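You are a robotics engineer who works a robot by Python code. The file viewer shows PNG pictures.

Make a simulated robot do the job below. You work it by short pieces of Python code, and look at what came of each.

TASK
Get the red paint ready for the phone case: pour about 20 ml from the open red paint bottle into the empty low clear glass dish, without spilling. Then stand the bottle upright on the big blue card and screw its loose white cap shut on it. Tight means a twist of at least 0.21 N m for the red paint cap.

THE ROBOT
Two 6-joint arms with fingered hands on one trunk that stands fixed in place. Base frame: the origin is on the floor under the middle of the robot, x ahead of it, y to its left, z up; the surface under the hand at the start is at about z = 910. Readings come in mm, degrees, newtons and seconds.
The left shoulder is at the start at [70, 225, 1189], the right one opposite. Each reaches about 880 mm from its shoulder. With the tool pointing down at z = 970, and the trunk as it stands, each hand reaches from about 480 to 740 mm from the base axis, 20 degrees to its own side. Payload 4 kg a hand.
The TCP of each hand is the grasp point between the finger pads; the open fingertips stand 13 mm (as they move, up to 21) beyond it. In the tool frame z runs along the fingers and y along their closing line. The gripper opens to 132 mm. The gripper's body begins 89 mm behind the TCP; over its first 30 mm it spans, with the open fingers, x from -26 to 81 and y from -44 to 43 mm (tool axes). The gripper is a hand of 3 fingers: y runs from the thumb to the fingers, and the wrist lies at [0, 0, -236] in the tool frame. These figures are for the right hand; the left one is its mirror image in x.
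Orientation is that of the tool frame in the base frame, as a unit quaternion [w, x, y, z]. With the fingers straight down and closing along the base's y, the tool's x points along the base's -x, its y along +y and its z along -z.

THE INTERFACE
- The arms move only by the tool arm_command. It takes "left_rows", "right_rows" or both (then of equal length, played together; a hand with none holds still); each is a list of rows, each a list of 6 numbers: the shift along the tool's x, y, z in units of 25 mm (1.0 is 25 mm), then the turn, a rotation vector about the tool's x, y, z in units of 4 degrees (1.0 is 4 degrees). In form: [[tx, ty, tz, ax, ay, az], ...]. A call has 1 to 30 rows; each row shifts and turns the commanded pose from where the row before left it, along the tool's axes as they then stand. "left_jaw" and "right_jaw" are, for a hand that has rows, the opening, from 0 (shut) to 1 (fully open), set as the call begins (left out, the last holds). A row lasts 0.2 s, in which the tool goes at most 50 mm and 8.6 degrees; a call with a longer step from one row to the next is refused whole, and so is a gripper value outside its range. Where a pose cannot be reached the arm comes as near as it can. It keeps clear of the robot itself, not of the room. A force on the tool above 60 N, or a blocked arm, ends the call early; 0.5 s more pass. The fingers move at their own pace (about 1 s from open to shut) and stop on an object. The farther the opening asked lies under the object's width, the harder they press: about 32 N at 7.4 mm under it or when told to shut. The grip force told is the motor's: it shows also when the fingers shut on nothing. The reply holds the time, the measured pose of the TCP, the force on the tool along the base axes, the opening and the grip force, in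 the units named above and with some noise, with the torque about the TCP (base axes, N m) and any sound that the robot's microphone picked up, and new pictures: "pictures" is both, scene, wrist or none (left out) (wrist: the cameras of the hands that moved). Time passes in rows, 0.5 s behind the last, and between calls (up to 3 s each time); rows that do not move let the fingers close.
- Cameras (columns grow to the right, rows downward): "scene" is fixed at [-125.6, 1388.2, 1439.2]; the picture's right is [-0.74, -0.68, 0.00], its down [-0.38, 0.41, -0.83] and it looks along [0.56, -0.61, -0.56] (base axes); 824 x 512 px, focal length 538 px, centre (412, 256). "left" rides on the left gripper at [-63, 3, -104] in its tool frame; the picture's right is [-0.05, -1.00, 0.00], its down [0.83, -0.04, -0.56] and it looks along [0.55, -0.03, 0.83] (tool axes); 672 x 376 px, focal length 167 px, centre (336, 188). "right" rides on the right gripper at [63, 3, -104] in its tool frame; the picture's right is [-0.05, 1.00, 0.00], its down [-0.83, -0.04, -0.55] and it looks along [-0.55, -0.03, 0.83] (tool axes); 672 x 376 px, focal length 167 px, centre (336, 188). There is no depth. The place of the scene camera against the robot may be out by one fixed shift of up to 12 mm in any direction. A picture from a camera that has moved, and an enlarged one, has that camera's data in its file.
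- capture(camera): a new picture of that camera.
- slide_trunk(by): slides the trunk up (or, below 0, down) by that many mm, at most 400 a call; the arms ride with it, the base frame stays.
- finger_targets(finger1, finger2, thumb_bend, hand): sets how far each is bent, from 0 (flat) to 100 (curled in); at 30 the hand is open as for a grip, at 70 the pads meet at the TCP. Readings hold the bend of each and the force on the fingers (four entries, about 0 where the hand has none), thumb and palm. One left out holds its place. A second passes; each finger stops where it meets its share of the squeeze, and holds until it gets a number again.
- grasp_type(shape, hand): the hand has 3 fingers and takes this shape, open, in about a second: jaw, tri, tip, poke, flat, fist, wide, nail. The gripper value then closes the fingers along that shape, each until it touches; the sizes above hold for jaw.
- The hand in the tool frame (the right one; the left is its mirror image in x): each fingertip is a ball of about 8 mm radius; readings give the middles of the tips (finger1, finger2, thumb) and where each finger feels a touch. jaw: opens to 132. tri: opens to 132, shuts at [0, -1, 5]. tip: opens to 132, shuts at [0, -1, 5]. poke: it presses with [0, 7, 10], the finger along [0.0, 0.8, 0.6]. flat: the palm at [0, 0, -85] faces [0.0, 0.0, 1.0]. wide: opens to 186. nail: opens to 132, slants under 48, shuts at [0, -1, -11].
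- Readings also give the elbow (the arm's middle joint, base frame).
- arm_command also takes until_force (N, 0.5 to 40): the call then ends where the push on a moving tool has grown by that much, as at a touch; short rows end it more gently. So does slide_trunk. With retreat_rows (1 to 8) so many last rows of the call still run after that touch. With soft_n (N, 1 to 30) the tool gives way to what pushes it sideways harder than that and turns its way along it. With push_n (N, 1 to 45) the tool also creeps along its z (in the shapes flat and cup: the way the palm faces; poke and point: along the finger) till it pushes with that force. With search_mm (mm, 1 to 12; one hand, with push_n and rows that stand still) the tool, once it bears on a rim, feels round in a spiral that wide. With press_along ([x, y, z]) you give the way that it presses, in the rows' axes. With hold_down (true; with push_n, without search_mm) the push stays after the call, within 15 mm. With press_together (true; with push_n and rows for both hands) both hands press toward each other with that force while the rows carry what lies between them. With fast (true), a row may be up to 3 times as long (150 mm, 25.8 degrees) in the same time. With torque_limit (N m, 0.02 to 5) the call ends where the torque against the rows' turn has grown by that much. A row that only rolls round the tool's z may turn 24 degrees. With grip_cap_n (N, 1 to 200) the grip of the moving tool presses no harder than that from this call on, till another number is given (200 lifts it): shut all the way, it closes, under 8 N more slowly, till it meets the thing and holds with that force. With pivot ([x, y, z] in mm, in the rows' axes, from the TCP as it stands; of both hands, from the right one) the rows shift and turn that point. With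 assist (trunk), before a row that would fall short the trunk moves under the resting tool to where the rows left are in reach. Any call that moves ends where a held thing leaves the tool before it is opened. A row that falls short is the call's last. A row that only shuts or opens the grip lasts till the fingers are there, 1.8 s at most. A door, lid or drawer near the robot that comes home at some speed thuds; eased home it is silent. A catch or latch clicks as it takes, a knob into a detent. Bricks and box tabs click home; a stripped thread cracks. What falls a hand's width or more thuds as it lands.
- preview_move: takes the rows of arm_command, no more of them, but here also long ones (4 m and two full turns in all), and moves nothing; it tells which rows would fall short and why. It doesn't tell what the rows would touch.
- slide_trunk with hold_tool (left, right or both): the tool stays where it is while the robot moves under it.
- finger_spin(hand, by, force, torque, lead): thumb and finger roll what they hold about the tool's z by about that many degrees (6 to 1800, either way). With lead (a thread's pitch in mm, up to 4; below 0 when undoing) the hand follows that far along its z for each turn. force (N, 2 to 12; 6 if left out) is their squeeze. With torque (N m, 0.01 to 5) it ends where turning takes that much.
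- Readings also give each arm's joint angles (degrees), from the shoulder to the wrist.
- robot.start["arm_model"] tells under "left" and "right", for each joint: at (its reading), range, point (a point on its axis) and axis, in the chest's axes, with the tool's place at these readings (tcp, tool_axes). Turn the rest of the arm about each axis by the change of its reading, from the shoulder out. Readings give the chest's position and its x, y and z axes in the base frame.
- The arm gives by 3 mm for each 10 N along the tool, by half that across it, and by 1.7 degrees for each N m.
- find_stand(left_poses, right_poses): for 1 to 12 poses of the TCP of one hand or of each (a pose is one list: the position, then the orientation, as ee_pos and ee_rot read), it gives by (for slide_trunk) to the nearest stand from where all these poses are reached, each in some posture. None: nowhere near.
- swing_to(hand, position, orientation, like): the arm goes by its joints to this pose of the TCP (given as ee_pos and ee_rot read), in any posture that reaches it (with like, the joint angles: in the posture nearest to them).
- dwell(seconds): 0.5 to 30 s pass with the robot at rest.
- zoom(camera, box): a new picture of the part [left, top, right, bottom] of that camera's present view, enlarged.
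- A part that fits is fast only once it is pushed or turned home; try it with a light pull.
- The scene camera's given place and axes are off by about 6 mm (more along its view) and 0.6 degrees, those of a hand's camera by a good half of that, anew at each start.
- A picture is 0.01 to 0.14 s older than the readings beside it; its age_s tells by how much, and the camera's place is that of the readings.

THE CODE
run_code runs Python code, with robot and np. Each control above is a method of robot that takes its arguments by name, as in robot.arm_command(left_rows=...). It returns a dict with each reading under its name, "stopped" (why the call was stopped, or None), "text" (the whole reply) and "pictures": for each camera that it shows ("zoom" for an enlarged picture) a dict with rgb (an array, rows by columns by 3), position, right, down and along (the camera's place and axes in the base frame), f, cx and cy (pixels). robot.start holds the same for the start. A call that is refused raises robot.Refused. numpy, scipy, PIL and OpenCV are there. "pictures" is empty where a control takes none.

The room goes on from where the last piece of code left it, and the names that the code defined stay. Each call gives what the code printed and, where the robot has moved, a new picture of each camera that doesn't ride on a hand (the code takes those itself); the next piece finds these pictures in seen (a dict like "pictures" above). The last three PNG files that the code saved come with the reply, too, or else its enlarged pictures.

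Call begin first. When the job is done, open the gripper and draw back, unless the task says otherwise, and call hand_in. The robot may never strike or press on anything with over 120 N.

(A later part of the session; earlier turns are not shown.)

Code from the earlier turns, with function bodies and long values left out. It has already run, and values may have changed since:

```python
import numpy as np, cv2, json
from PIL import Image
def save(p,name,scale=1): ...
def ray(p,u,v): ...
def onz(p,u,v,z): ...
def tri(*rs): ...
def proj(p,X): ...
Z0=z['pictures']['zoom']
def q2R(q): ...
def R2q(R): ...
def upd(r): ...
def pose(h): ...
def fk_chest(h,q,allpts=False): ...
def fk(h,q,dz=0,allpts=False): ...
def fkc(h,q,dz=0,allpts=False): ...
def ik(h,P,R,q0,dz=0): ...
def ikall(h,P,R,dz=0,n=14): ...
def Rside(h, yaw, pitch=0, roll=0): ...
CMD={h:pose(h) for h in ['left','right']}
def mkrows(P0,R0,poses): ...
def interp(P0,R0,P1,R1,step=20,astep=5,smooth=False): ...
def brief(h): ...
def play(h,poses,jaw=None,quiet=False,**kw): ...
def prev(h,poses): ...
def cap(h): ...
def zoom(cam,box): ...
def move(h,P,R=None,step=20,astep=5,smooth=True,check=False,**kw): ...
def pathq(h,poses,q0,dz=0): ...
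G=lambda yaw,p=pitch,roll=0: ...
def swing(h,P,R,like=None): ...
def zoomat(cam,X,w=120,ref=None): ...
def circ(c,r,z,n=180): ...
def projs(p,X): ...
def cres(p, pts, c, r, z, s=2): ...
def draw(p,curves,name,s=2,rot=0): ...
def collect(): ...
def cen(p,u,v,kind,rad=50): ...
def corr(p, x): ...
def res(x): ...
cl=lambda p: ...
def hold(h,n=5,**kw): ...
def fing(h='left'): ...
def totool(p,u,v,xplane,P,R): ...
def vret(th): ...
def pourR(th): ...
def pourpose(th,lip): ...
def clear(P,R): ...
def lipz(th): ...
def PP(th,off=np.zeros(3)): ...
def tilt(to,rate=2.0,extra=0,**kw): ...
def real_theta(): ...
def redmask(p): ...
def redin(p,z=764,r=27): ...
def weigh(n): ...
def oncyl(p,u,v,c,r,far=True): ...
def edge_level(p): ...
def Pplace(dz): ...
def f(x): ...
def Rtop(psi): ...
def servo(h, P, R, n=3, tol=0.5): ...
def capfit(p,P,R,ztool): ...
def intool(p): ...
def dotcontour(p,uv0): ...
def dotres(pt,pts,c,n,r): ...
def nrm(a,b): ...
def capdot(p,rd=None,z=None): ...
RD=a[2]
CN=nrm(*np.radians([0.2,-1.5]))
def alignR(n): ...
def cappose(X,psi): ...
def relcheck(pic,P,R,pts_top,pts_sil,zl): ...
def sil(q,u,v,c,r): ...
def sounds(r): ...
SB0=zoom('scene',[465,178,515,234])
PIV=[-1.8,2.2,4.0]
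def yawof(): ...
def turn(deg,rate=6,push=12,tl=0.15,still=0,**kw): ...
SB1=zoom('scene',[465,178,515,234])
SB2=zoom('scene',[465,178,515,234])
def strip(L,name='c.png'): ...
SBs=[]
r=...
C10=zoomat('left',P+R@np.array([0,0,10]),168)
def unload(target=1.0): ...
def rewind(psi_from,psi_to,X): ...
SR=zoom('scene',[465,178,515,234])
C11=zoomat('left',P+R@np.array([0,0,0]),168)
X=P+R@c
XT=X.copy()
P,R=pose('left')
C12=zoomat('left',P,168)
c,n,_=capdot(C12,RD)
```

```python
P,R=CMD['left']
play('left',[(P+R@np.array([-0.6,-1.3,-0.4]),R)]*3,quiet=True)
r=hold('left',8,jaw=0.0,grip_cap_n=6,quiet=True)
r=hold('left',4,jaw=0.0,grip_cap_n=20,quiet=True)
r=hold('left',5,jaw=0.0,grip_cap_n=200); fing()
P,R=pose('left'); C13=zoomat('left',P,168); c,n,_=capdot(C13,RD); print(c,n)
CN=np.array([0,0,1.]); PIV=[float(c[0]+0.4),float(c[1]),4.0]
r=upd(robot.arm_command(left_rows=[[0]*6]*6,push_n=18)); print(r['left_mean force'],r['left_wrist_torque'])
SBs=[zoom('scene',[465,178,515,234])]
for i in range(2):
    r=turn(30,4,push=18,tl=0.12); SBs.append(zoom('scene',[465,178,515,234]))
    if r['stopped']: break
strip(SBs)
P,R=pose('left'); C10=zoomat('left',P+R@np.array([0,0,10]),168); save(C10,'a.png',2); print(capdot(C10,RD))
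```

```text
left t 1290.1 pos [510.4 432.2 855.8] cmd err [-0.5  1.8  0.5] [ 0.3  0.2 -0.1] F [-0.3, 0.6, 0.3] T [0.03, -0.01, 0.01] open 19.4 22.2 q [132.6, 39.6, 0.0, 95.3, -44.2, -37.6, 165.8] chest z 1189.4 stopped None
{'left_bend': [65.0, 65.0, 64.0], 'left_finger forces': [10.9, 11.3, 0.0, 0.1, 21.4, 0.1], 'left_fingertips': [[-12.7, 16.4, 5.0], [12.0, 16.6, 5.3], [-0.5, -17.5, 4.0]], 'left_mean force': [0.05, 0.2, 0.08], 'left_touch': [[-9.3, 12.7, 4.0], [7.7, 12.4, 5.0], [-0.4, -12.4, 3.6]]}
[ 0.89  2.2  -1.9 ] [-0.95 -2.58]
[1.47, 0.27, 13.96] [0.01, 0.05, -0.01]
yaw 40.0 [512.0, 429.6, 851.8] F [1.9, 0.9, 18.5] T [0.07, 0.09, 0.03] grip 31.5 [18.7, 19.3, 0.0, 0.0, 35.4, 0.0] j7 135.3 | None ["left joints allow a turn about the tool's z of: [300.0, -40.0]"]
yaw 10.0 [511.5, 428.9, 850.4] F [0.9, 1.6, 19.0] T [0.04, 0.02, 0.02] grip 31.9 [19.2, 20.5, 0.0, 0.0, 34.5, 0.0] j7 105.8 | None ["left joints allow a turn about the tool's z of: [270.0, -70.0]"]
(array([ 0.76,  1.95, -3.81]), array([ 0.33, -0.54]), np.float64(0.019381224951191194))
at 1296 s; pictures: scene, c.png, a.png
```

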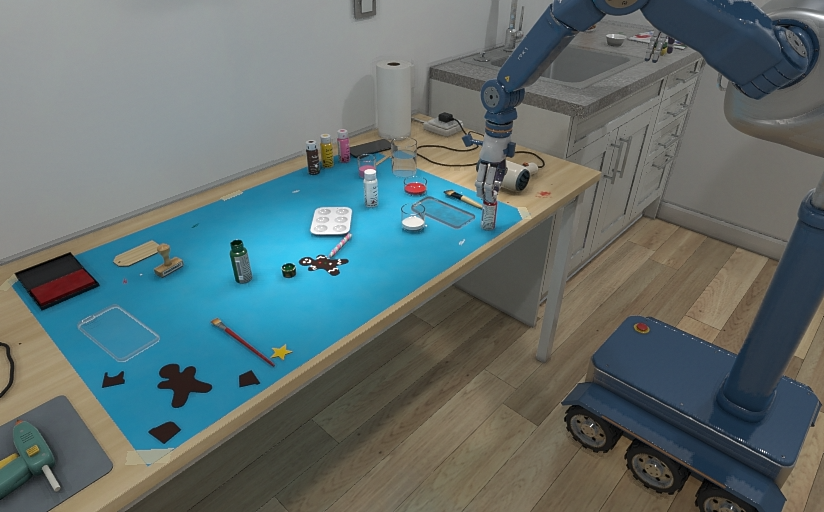

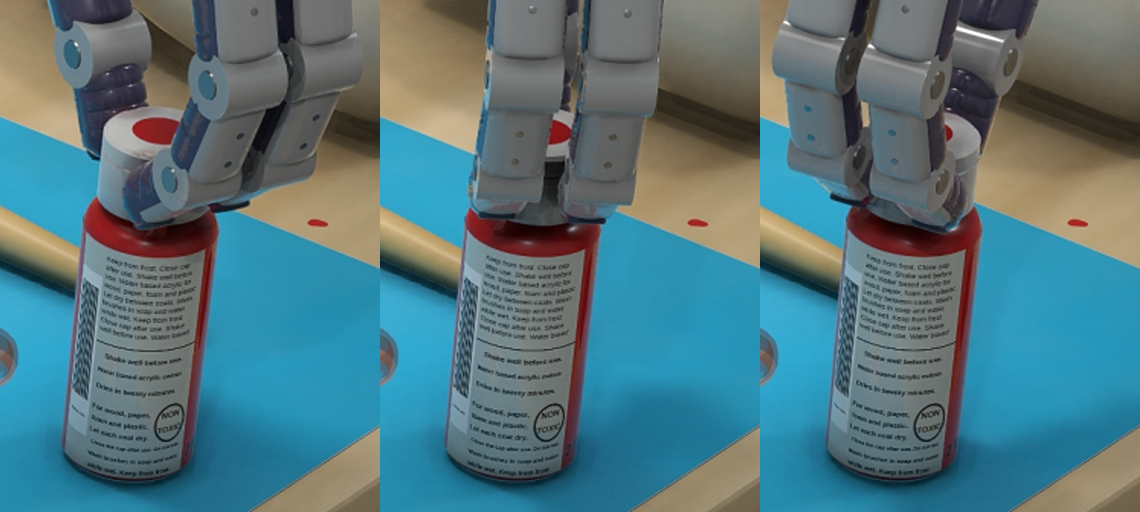

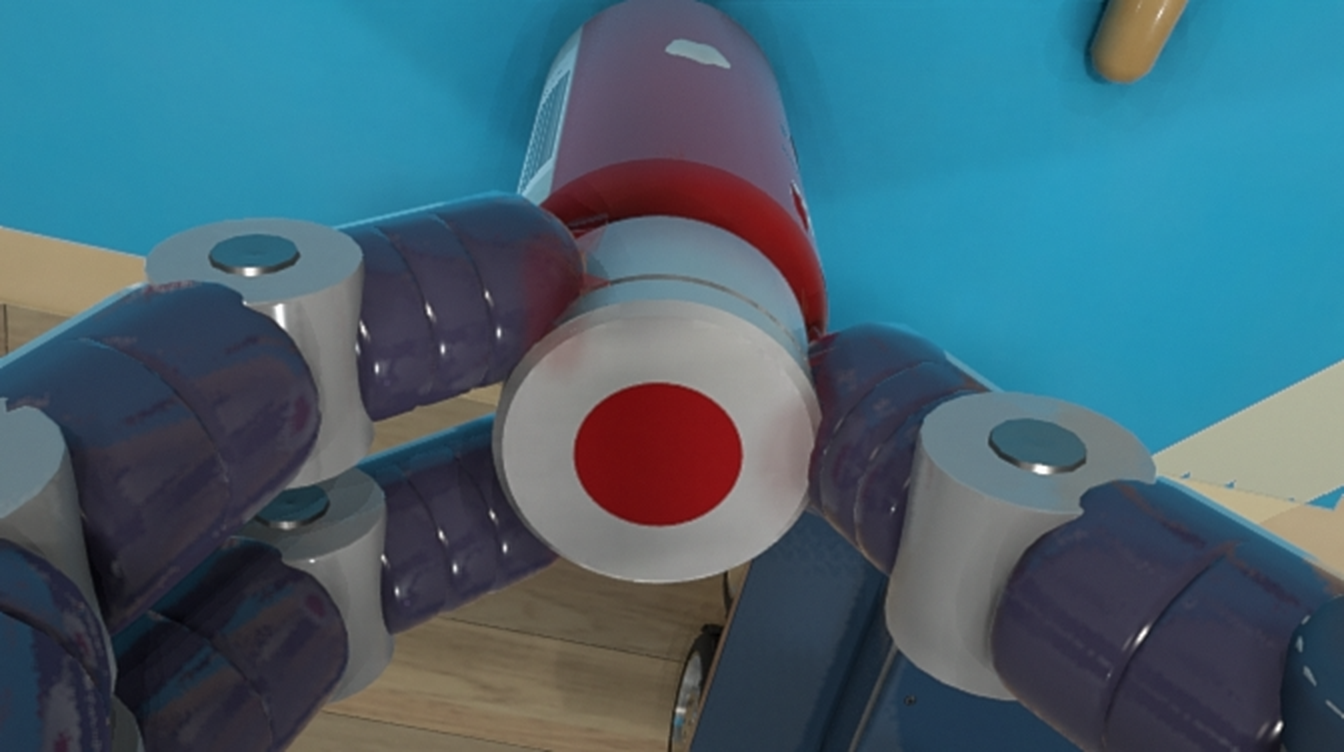

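```python
PIV=[0.8,1.9,4.0]
SBs=[]
for i in range(3):
    r=turn(40,4,push=18,tl=0.12); SBs.append(zoom('scene',[465,178,515,234]))
    if r['stopped'] or r['left_wrist_torque'][2]>0.09: break
strip(SBs)
P,R=pose('left'); C10=zoomat('left',P+R@np.array([0,0,10]),168); save(C10,'a.png',2); print(capdot(C10,RD))
```

```text
yaw -29.8 [510.2, 429.7, 850.9] F [0.9, 1.1, 19.3] T [0.07, -0.05, 0.04] grip 32.3 [19.0, 20.9, 0.1, 0.0, 34.6, 0.0] j7 66.5 | None ["left joints allow a turn about the tool's z of: [230.0, -110.0]"]
yaw -69.8 [509.6, 428.1, 850.6] F [0.5, 0.8, 18.4] T [0.04, -0.07, 0.11] grip 32.4 [19.2, 22.0, 0.0, 0.0, 35.2, 0.0] j7 27.3 | None ["left joints allow a turn about the tool's z of: [190.0, -150.0]"]
(array([ 0.73,  2.09, -4.62]), array([-0.56, -1.03]), np.float64(0.018806273263404647))
at 1302 s; pictures: scene, c.png, a.png
```

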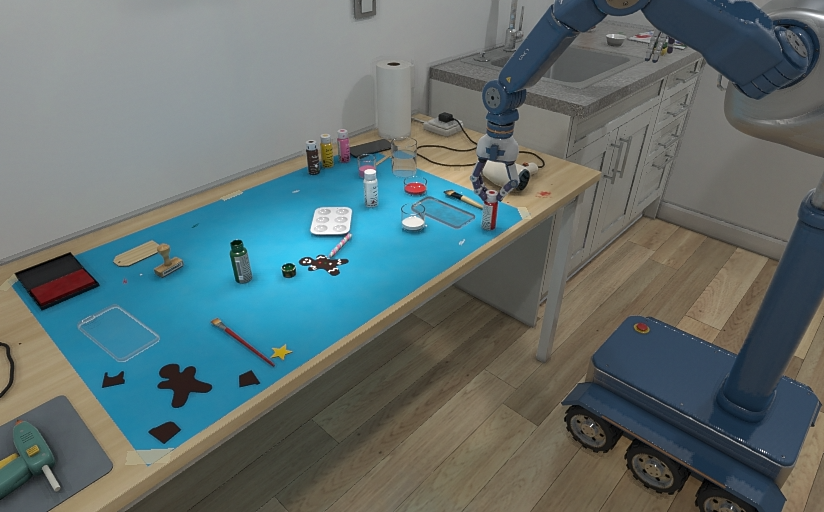

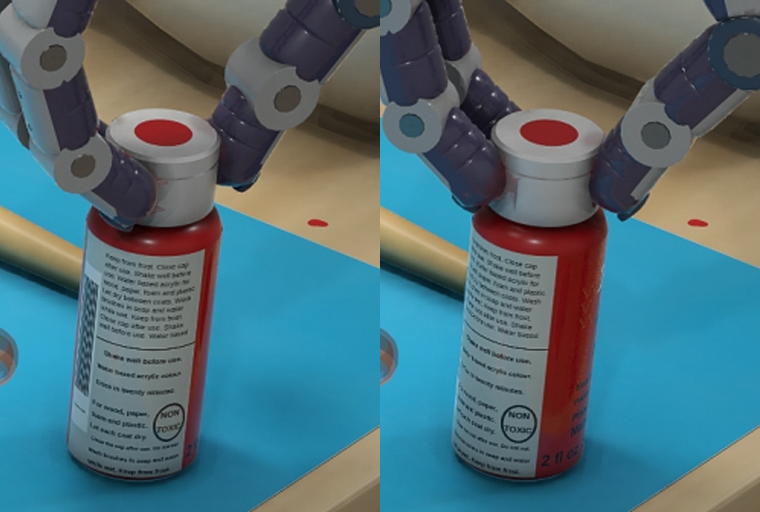

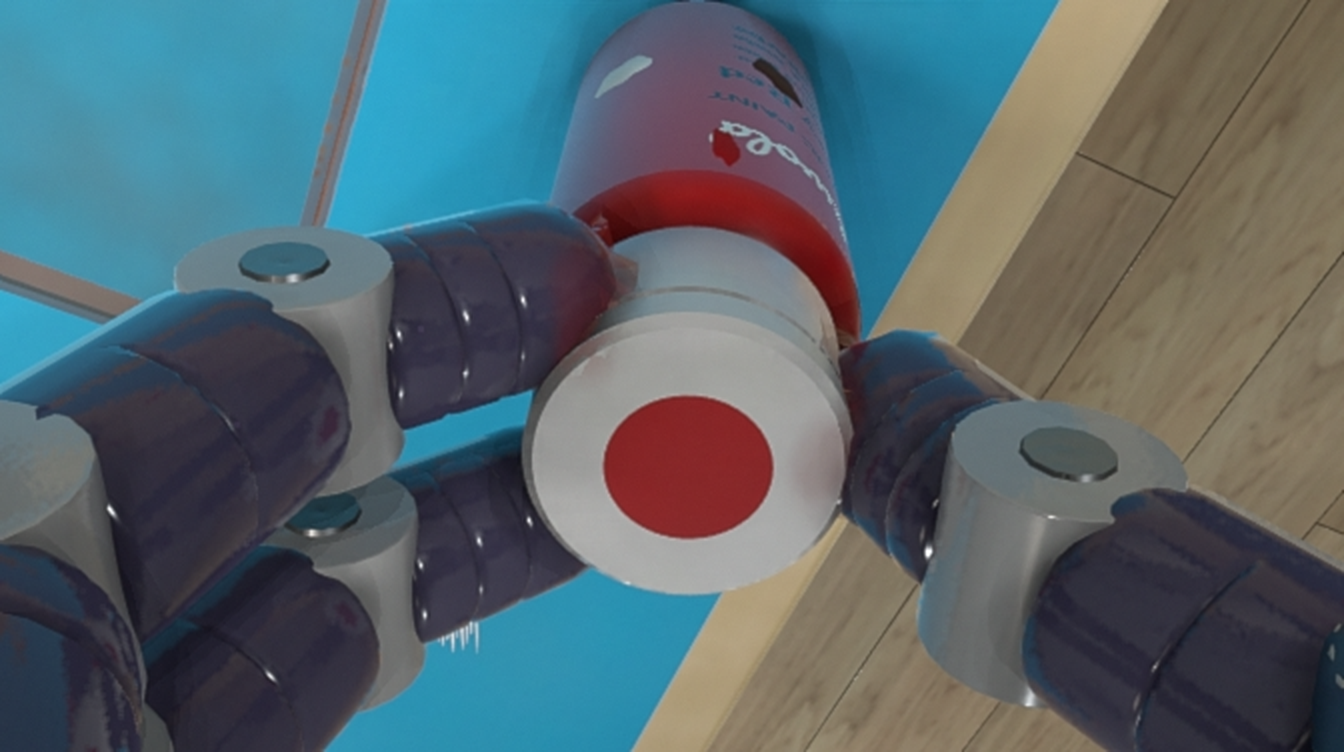

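```python
def tq(n=8):
    T=[];F=[]
    for i in range(n):
        d=upd(robot.dwell(seconds=0.5)); T.append(d['left_wrist_torque']);F.append(d['left_mean force'])
    T=np.array(T); print('torque',T[:,2],'mean',T.mean(0).round(3),'F',np.mean(F,0).round(1)); return T[:,2].mean()
def pressn(f,n=8):
    r=upd(robot.arm_command(left_rows=[[0]*6]*n,push_n=f)); CMD['left']=pose('left'); print('press',r['left_ee_pos'],r['left_wrist_force'],r['left_wrist_torque'],r['stopped'],sounds(r))
def dotnow():
    P,R=pose('left'); c=zoomat('left',P+R@np.array([0,0,10]),168); print(capdot(c,RD)); return c
tq(5)
SBs=[zoom('scene',[465,178,515,234])]
pressn(32)
turn(10,1.5,push=32,tl=0.22); tq(5); SBs.append(zoom('scene',[465,178,515,234]))
save(dotnow(),'a.png',2); fing()
strip(SBs)
```

```text
torque [0.09 0.09 0.12 0.12 0.14] mean [ 0.03 -0.06  0.11] F [ 0.1  0.8 18.6]
press [508.6, 429.3, 849.4] [-0.3, -0.4, 32.2] [0.0, -0.07, 0.1] None ["left joints allow a turn about the tool's z of: [190.0, -150.0]"]
yaw -79.6 [508.6, 429.3, 849.1] F [1.2, 1.5, 32.0] T [0.04, -0.1, 0.21] grip 31.7 [20.3, 25.1, 0.1, 0.0, 38.1, 0.0] j7 16.9 | None ["left joints allow a turn about the tool's z of: [180.0, -160.0]"]
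torque [0.21 0.22 0.18 0.22 0.24] mean [ 0.03 -0.07  0.21] F [ 0.5  1.1 31.9]
(array([ 0.64,  2.23, -6.08]), array([-0.22, -1.33]), np.float64(0.019722180211060026))
{'left_bend': [65.0, 66.0, 63.0], 'left_finger forces': [20.1, 25.0, 0.0, 0.1, 38.1, 0.0], 'left_fingertips': [[-11.5, 17.3, 4.8], [12.5, 16.3, 3.2], [0.2, -16.8, 3.4]], 'left_mean force': [0.64, 1.05, 31.87], 'left_touch': [[-8.8, 12.9, 4.6], [9.0, 13.1, 4.2], [-0.3, -12.3, 2.5]]}
at 1311 s; pictures: scene, a.png, c.png
```

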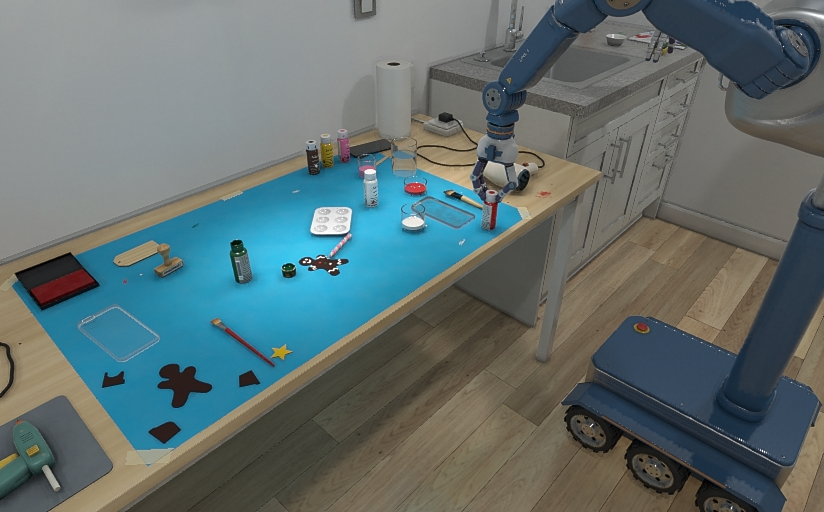

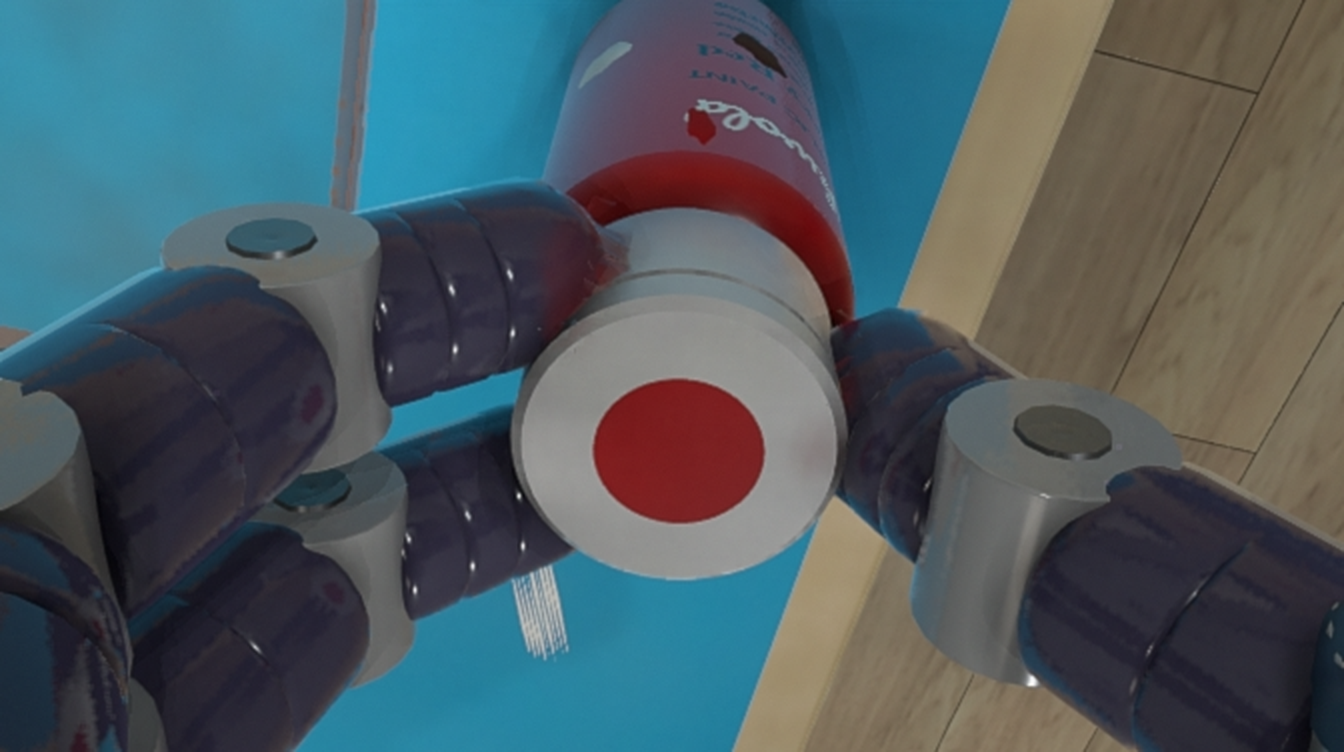

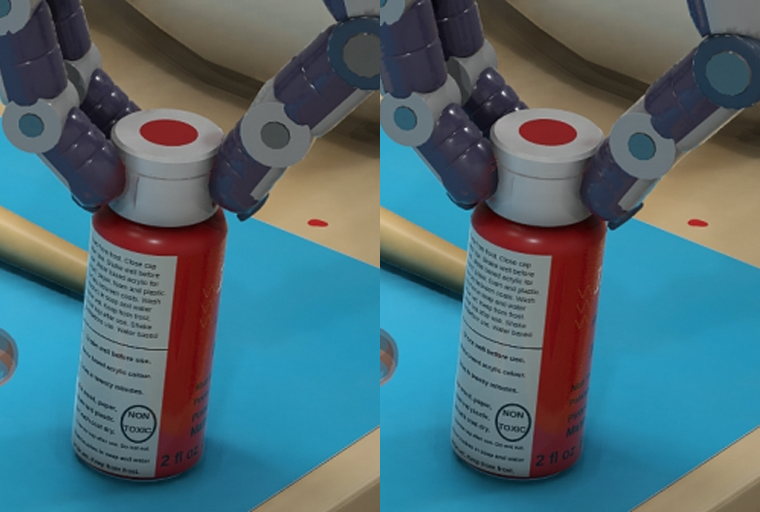

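```python
SBs=[zoom('scene',[465,178,515,234])]
pressn(45,8)
turn(12,1.5,push=45,tl=0.16); t=tq(8); SBs.append(zoom('scene',[465,178,515,234]))
save(dotnow(),'a.png',2); fing()
strip(SBs)
```

```text
press [508.4, 429.8, 846.6] [-1.7, 3.4, 46.3] [0.05, -0.05, 0.21] None ["left joints allow a turn about the tool's z of: [180.0, -160.0]"]
yaw -91.5 [508.8, 429.8, 846.1] F [1.4, 0.9, 44.9] T [0.02, -0.12, 0.2] grip 32.1 [21.8, 27.0, 0.1, 0.0, 40.5, 0.0] j7 4.5 | None ["left joints allow a turn about the tool's z of: [170.0, -170.0]"]
torque [0.27 0.22 0.24 0.21 0.23 0.21 0.22 0.21] mean [ 0.02 -0.08  0.23] F [ 0.7  1.1 44.9]
(array([ 0.65,  2.31, -8.06]), array([-0.73, -1.2 ]), np.float64(0.01599703578365458))
{'left_bend': [66.0, 66.0, 63.0], 'left_finger forces': [21.4, 27.1, 0.0, 0.0, 40.7, 0.0], 'left_fingertips': [[-11.9, 16.2, 2.8], [12.5, 16.3, 3.2], [-0.1, -17.1, 2.2]], 'left_mean force': [0.48, 0.91, 44.55], 'left_touch': [[-8.7, 13.1, 3.4], [8.5, 12.9, 3.7], [0.3, -11.8, 2.4]]}
at 1319 s; pictures: scene, a.png, c.png
```

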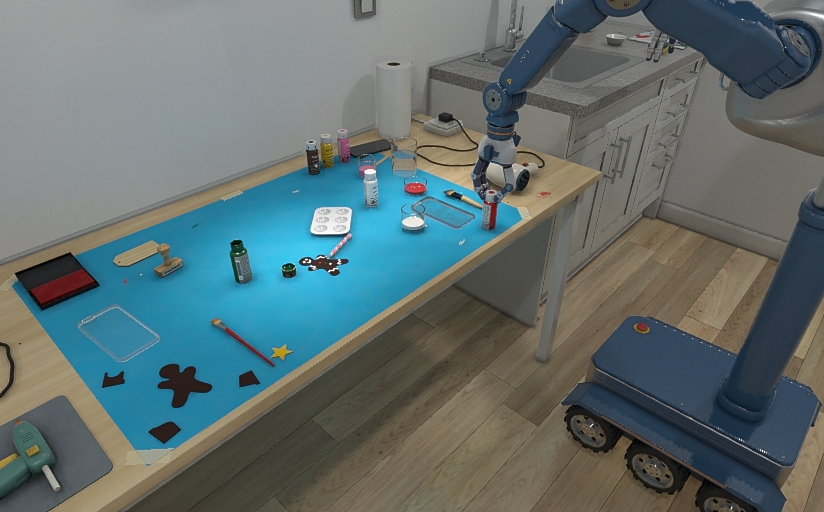

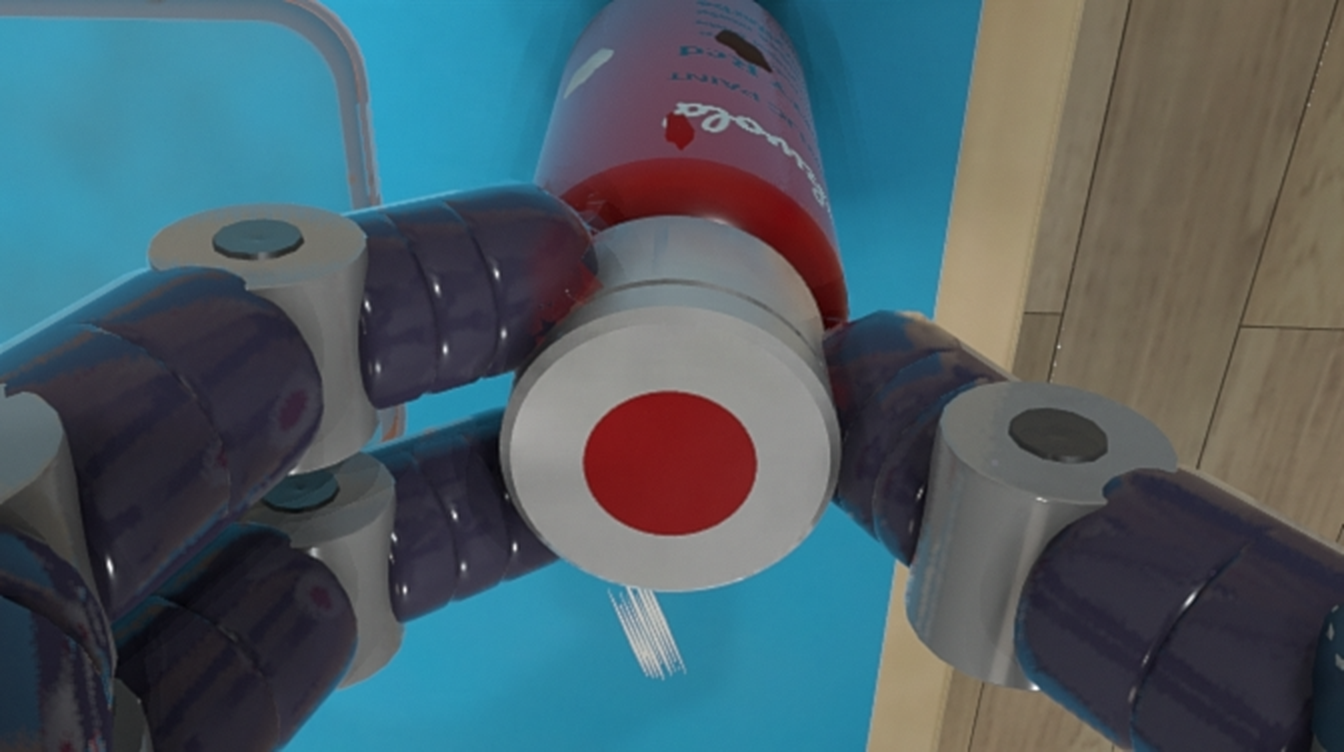

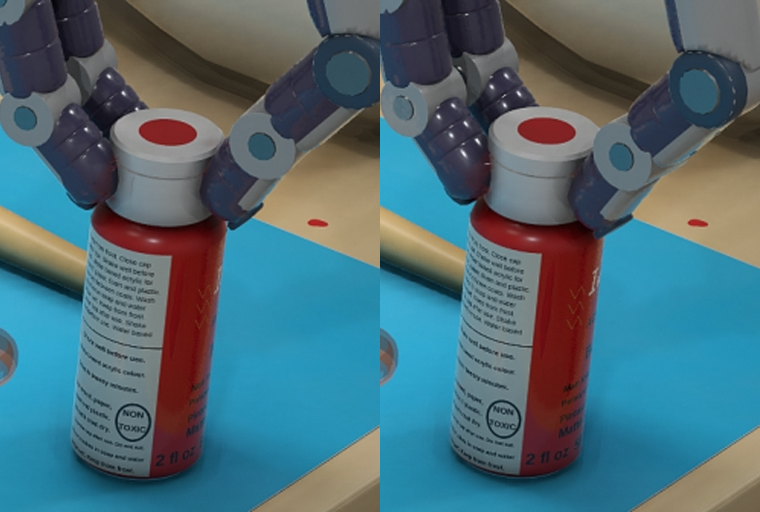

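```python
SBs=[zoom('scene',[475,182,505,232])]; CS=[]
for i in range(2):
    turn(8,4,push=45,tl=0.14); t=tq(4); SBs.append(zoom('scene',[475,182,505,232])); CS.append(dotnow())
Image.fromarray(np.hstack([c['rgb'] for c in CS]).astype(np.uint8)).save('a.png'); fing()
strip(SBs)
```

```text
yaw -99.4 [509.7, 429.2, 845.7] F [2.2, 0.5, 44.7] T [-0.01, -0.11, 0.3] grip 32.2 [21.8, 27.6, 0.0, 0.1, 40.8, 0.0] j7 -3.0 | None ["left joints allow a turn about the tool's z of: [160.0, -180.0]"]
torque [0.28 0.26 0.27 0.29] mean [-0.   -0.09  0.28] F [ 1.   0.3 44.8]
(array([ 0.74,  2.44, -8.11]), array([-0.9 , -1.43]), np.float64(0.018039344088000776))
yaw -107.6 [509.9, 429.2, 845.4] F [-0.7, 0.1, 45.9] T [-0.02, -0.09, 0.29] grip 32.4 [21.6, 27.2, 0.0, 0.0, 42.0, 0.0] j7 -11.9 | None ["left joints allow a turn about the tool's z of: [150.0, -190.0]"]
torque [0.27 0.31 0.26 0.27] mean [-0.01 -0.11  0.28] F [-0.2 -0.3 44.5]
(array([ 0.62,  2.31, -8.53]), array([-1.04, -1.11]), np.float64(0.017915866887203893))
{'left_bend': [66.0, 66.0, 63.0], 'left_finger forces': [21.7, 27.3, 0.0, 0.0, 41.8, 0.1], 'left_fingertips': [[-11.9, 16.2, 2.8], [12.5, 16.3, 3.2], [-0.1, -17.1, 2.2]], 'left_mean force': [-0.29, -0.4, 44.65], 'left_touch': [[-9.8, 12.4, 2.7], [9.0, 14.1, 3.1], [-0.2, -12.4, 1.3]]}
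at 1325 s; pictures: scene, a.png, c.png
```

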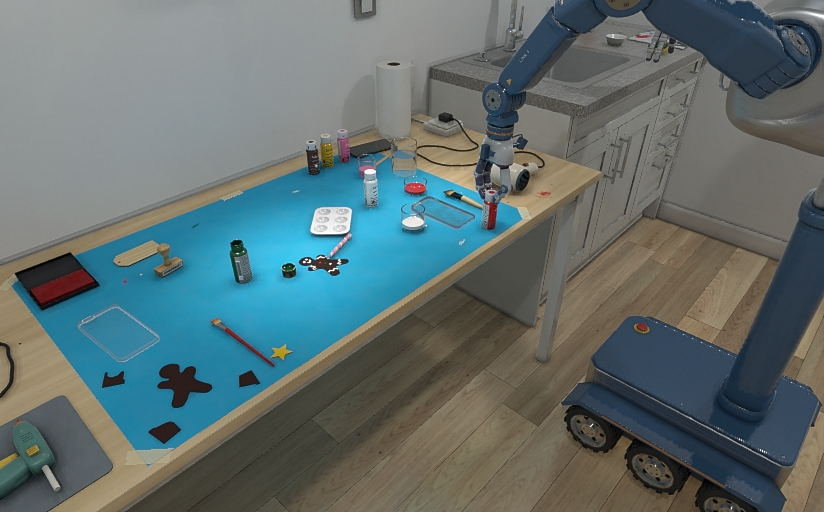

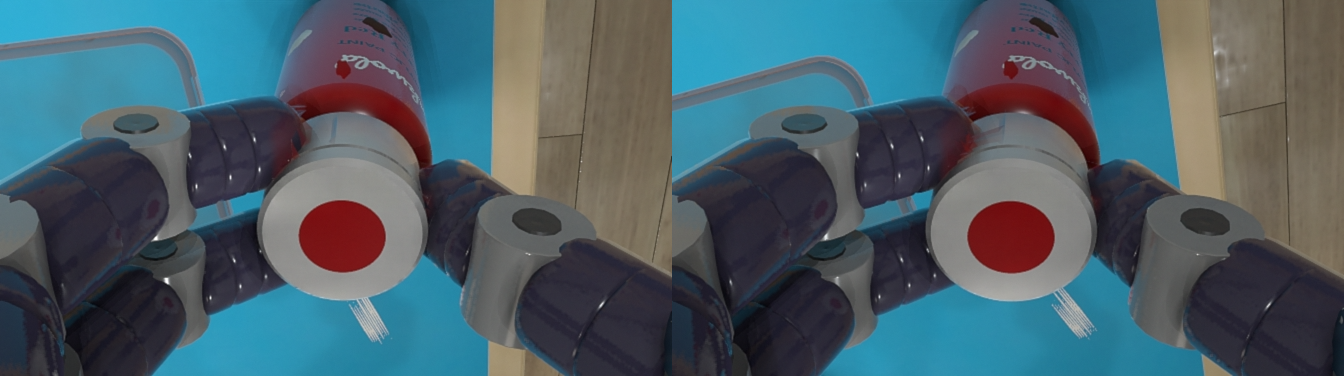

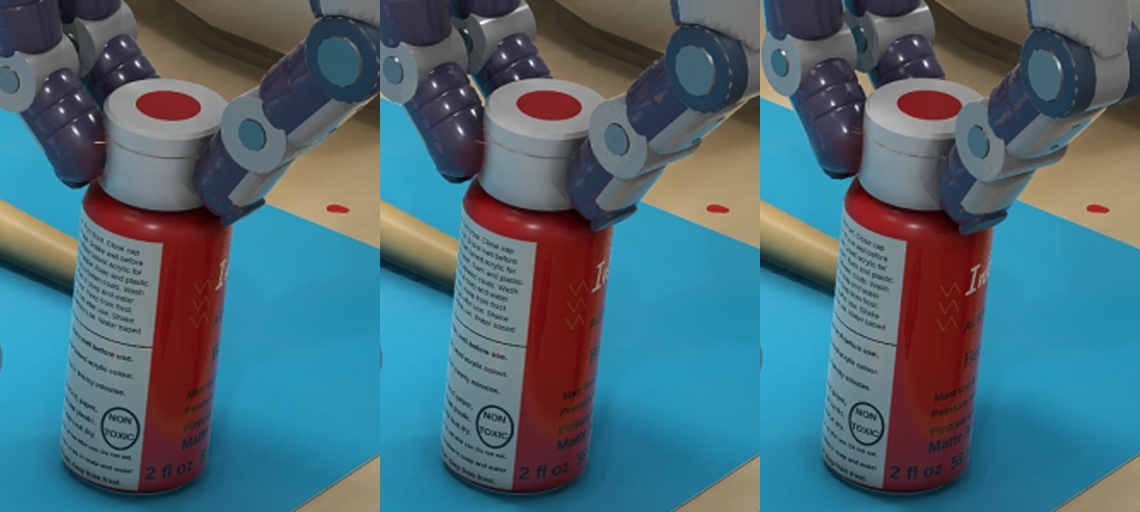

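```python
pressn(25,6); pressn(10,6); unload()
r=upd(robot.arm_command(left_rows=[[0]*6]*4,push_n=1)); CMD['left']=pose('left'); print(r['left_mean force'],r['left_wrist_torque'])
hold('left',3,jaw=0.25,quiet=True); hold('left',4,jaw=0.45)
SR=zoom('scene',[465,178,515,234])
P,R=CMD['left']
move('left',P+[0,0,45],R,step=8)
C14=zoomat('left',[509,430,855],168); save(C14,'a.png',2)
strip([SR,zoom('scene',[465,178,515,234])])
```

```text
press [508.4, 429.6, 846.6] [3.4, -1.8, 25.3] [-0.07, -0.14, 0.13] None ["left joints allow a turn about the tool's z of: [150.0, -190.0]"]
press [507.2, 429.3, 847.9] [1.2, -2.1, 9.7] [-0.05, -0.14, 0.03] None ["left joints allow a turn about the tool's z of: [150.0, -190.0]"]
unload [504.9, 430.5, 848.7] [0.8, -0.45, 3.41] [0.0, -0.12, 0.01]
unload [504.6, 430.1, 849.1] [0.22, -0.05, 2.26] [0.01, -0.07, 0.02]
unload [506.6, 429.1, 850.3] [0.19, -0.06, 1.38] [-0.02, -0.02, 0.0]
[0.18, -0.06, 1.0] [0.01, -0.05, -0.02]
left t 1335.5 pos [506.  430.5 849.2] cmd err [-0.7  0.9 -1.3] [-0.2  0.   0.2] F [-0.7, -0.4, 0.5] T [-0.02, -0.03, -0.01] open 58.8 0.0 q [132.2, 40.0, 0.0, 95.9, -45.0, -36.9, -11.6] chest z 1188.9 stopped None
left t 1337.6 pos [505.1 431.3 893.3] cmd err [-1.6  1.7 -2.2] [-0.1  0.1  0. ] F [-0.3, 0.0, 0.4] T [-0.01, -0.02, -0.04] open 58.8 0.0 q [139.7, 41.8, 0.0, 97.8, -47.2, -43.3, -10.3] chest z 1188.9 stopped None
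at 1338 s; pictures: scene, a.png, c.png
```

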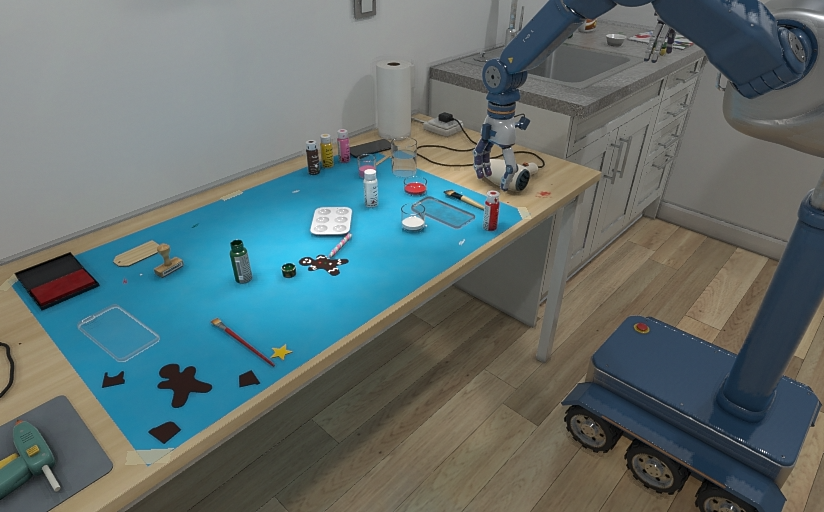

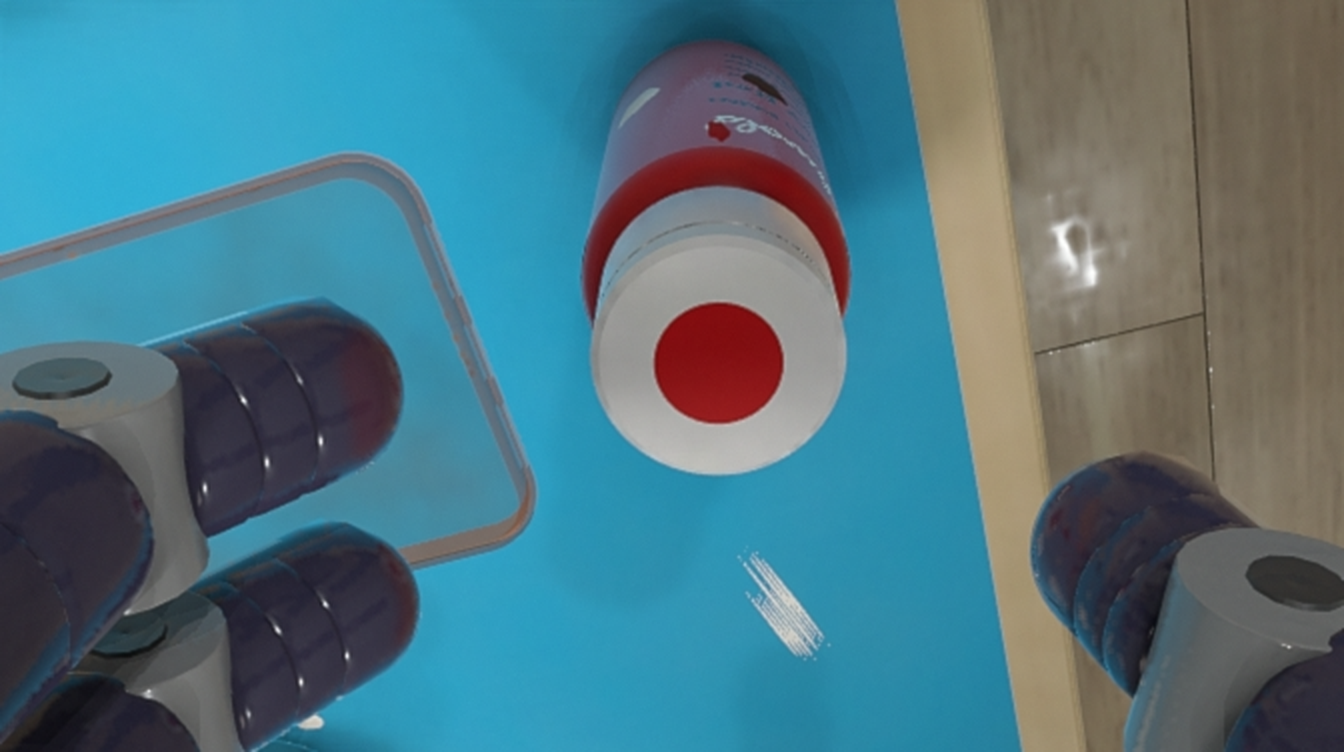

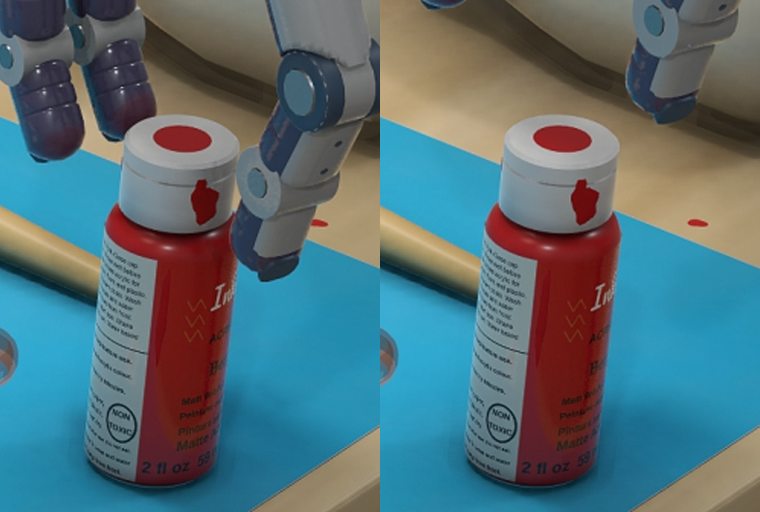

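```python
move('left',[505,431,980],CMD['left'][1],step=20,jaw=1.0)
move('left',[560,450,1010],Rtop(-90),step=20)
upd(robot.dwell(seconds=3))
F1=cap('left'); save(zoom('left',[90,40,426,228]),'a.png',2)
move('left',[470,450,1020],Rtop(-60),step=20)
upd(robot.dwell(seconds=3))
ZF=zoom('scene',[340,110,600,270])
Image.fromarray(np.vstack([Z0['rgb'],ZF['rgb']]).astype(np.uint8)).save('b.png')
save(zoom('scene',[385,160,505,240]),'c.png')
```

```text
left t 1339.2 pos [504.4 432.5 979.1] cmd err [-0.6  1.5 -0.9] [ 0.2 -0.  -0. ] F [0.2, -0.4, -1.0] T [0.03, 0.0, -0.03] open 131.7 0.0 q [152.5, 42.9, 0.0, 98.9, -47.0, -55.2, -10.5] chest z 1188.9 stopped None
left t 1340.9 pos [ 559.   449.6 1011.1] cmd err [-1.  -0.4  1.1] [ 0.1 -0.1 -0. ] F [0.5, 0.2, 0.2] T [-0.01, 0.03, 0.0] open 131.7 0.0 q [144.9, 34.8, 0.0, 82.6, -32.2, -59.8, -4.8] chest z 1188.9 stopped None
left t 1346.2 pos [ 470.6  451.9 1019.5] cmd err [ 0.6  1.9 -0.5] [-0.1 -0.2  0.2] F [-0.3, 0.5, -0.1] T [-0.01, -0.02, -0.02] open 131.7 0.0 q [165.9, 54.1, 0.0, 103.1, -57.7, -67.2, 41.6] chest z 1188.9 stopped None
at 1349 s; pictures: scene, a.png, b.png, c.png
```

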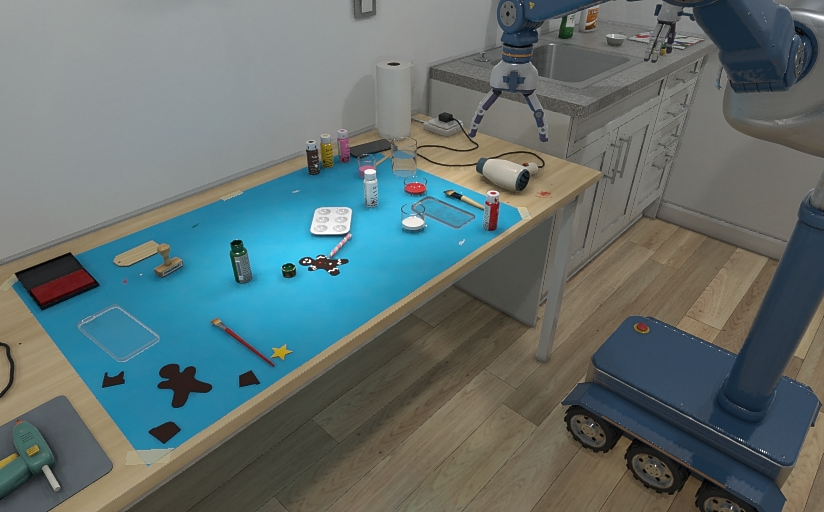

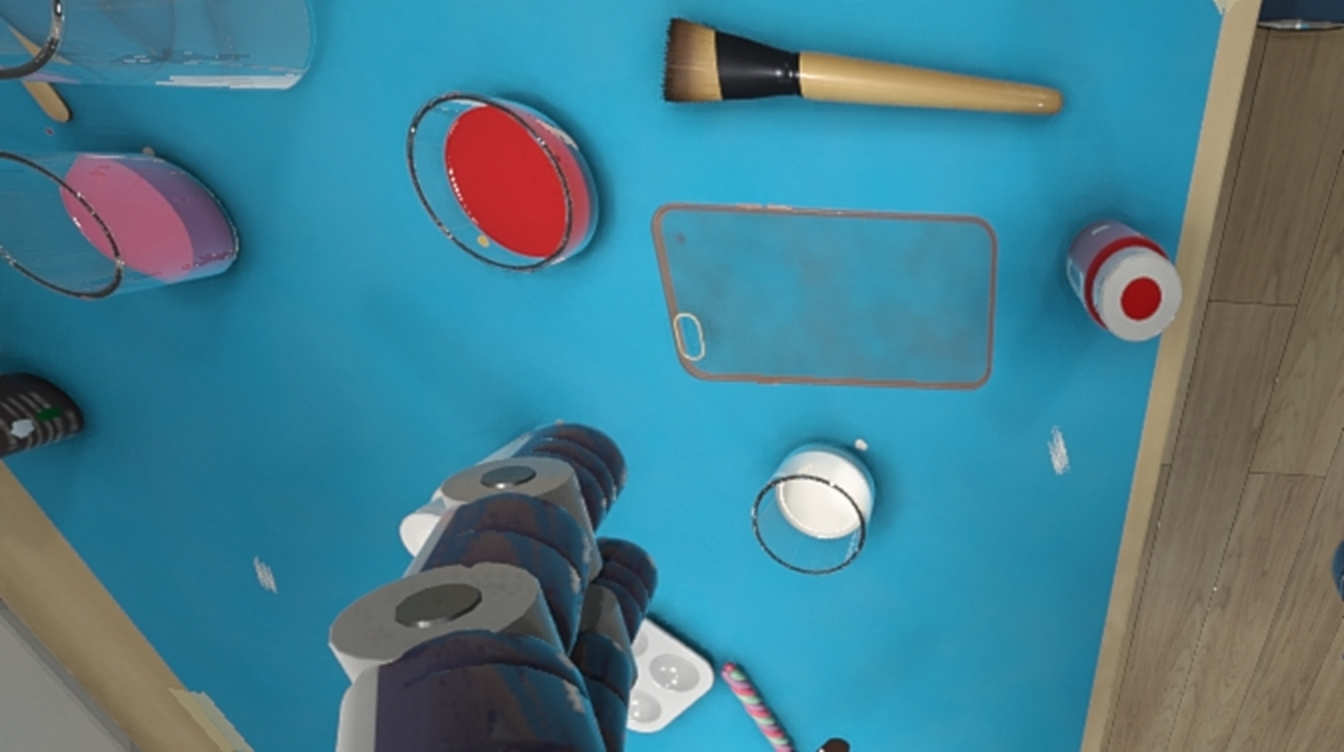

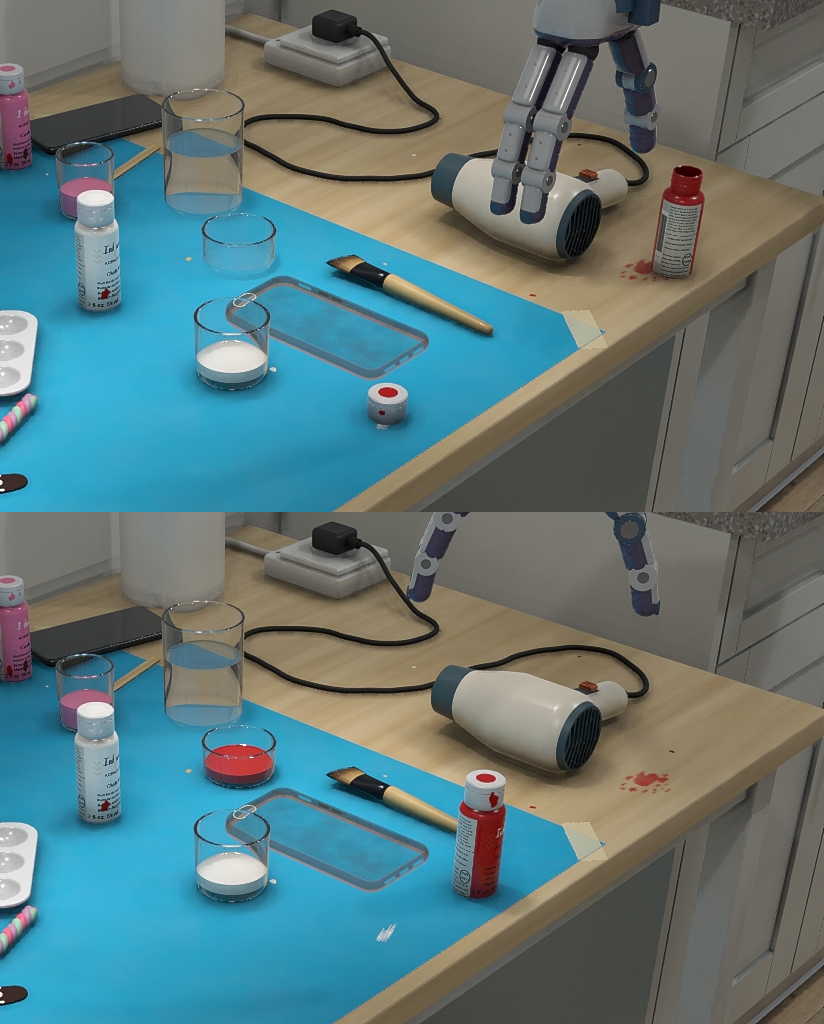

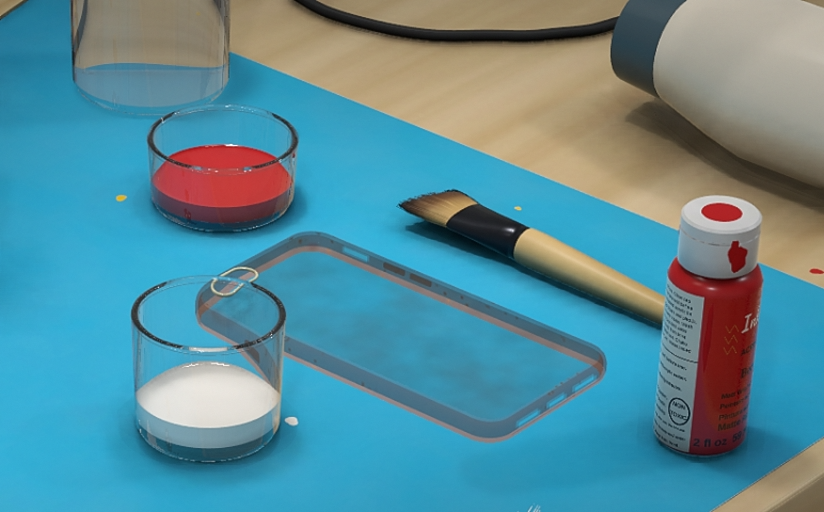

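Request:
hand_in()

```text
Handed in.
```

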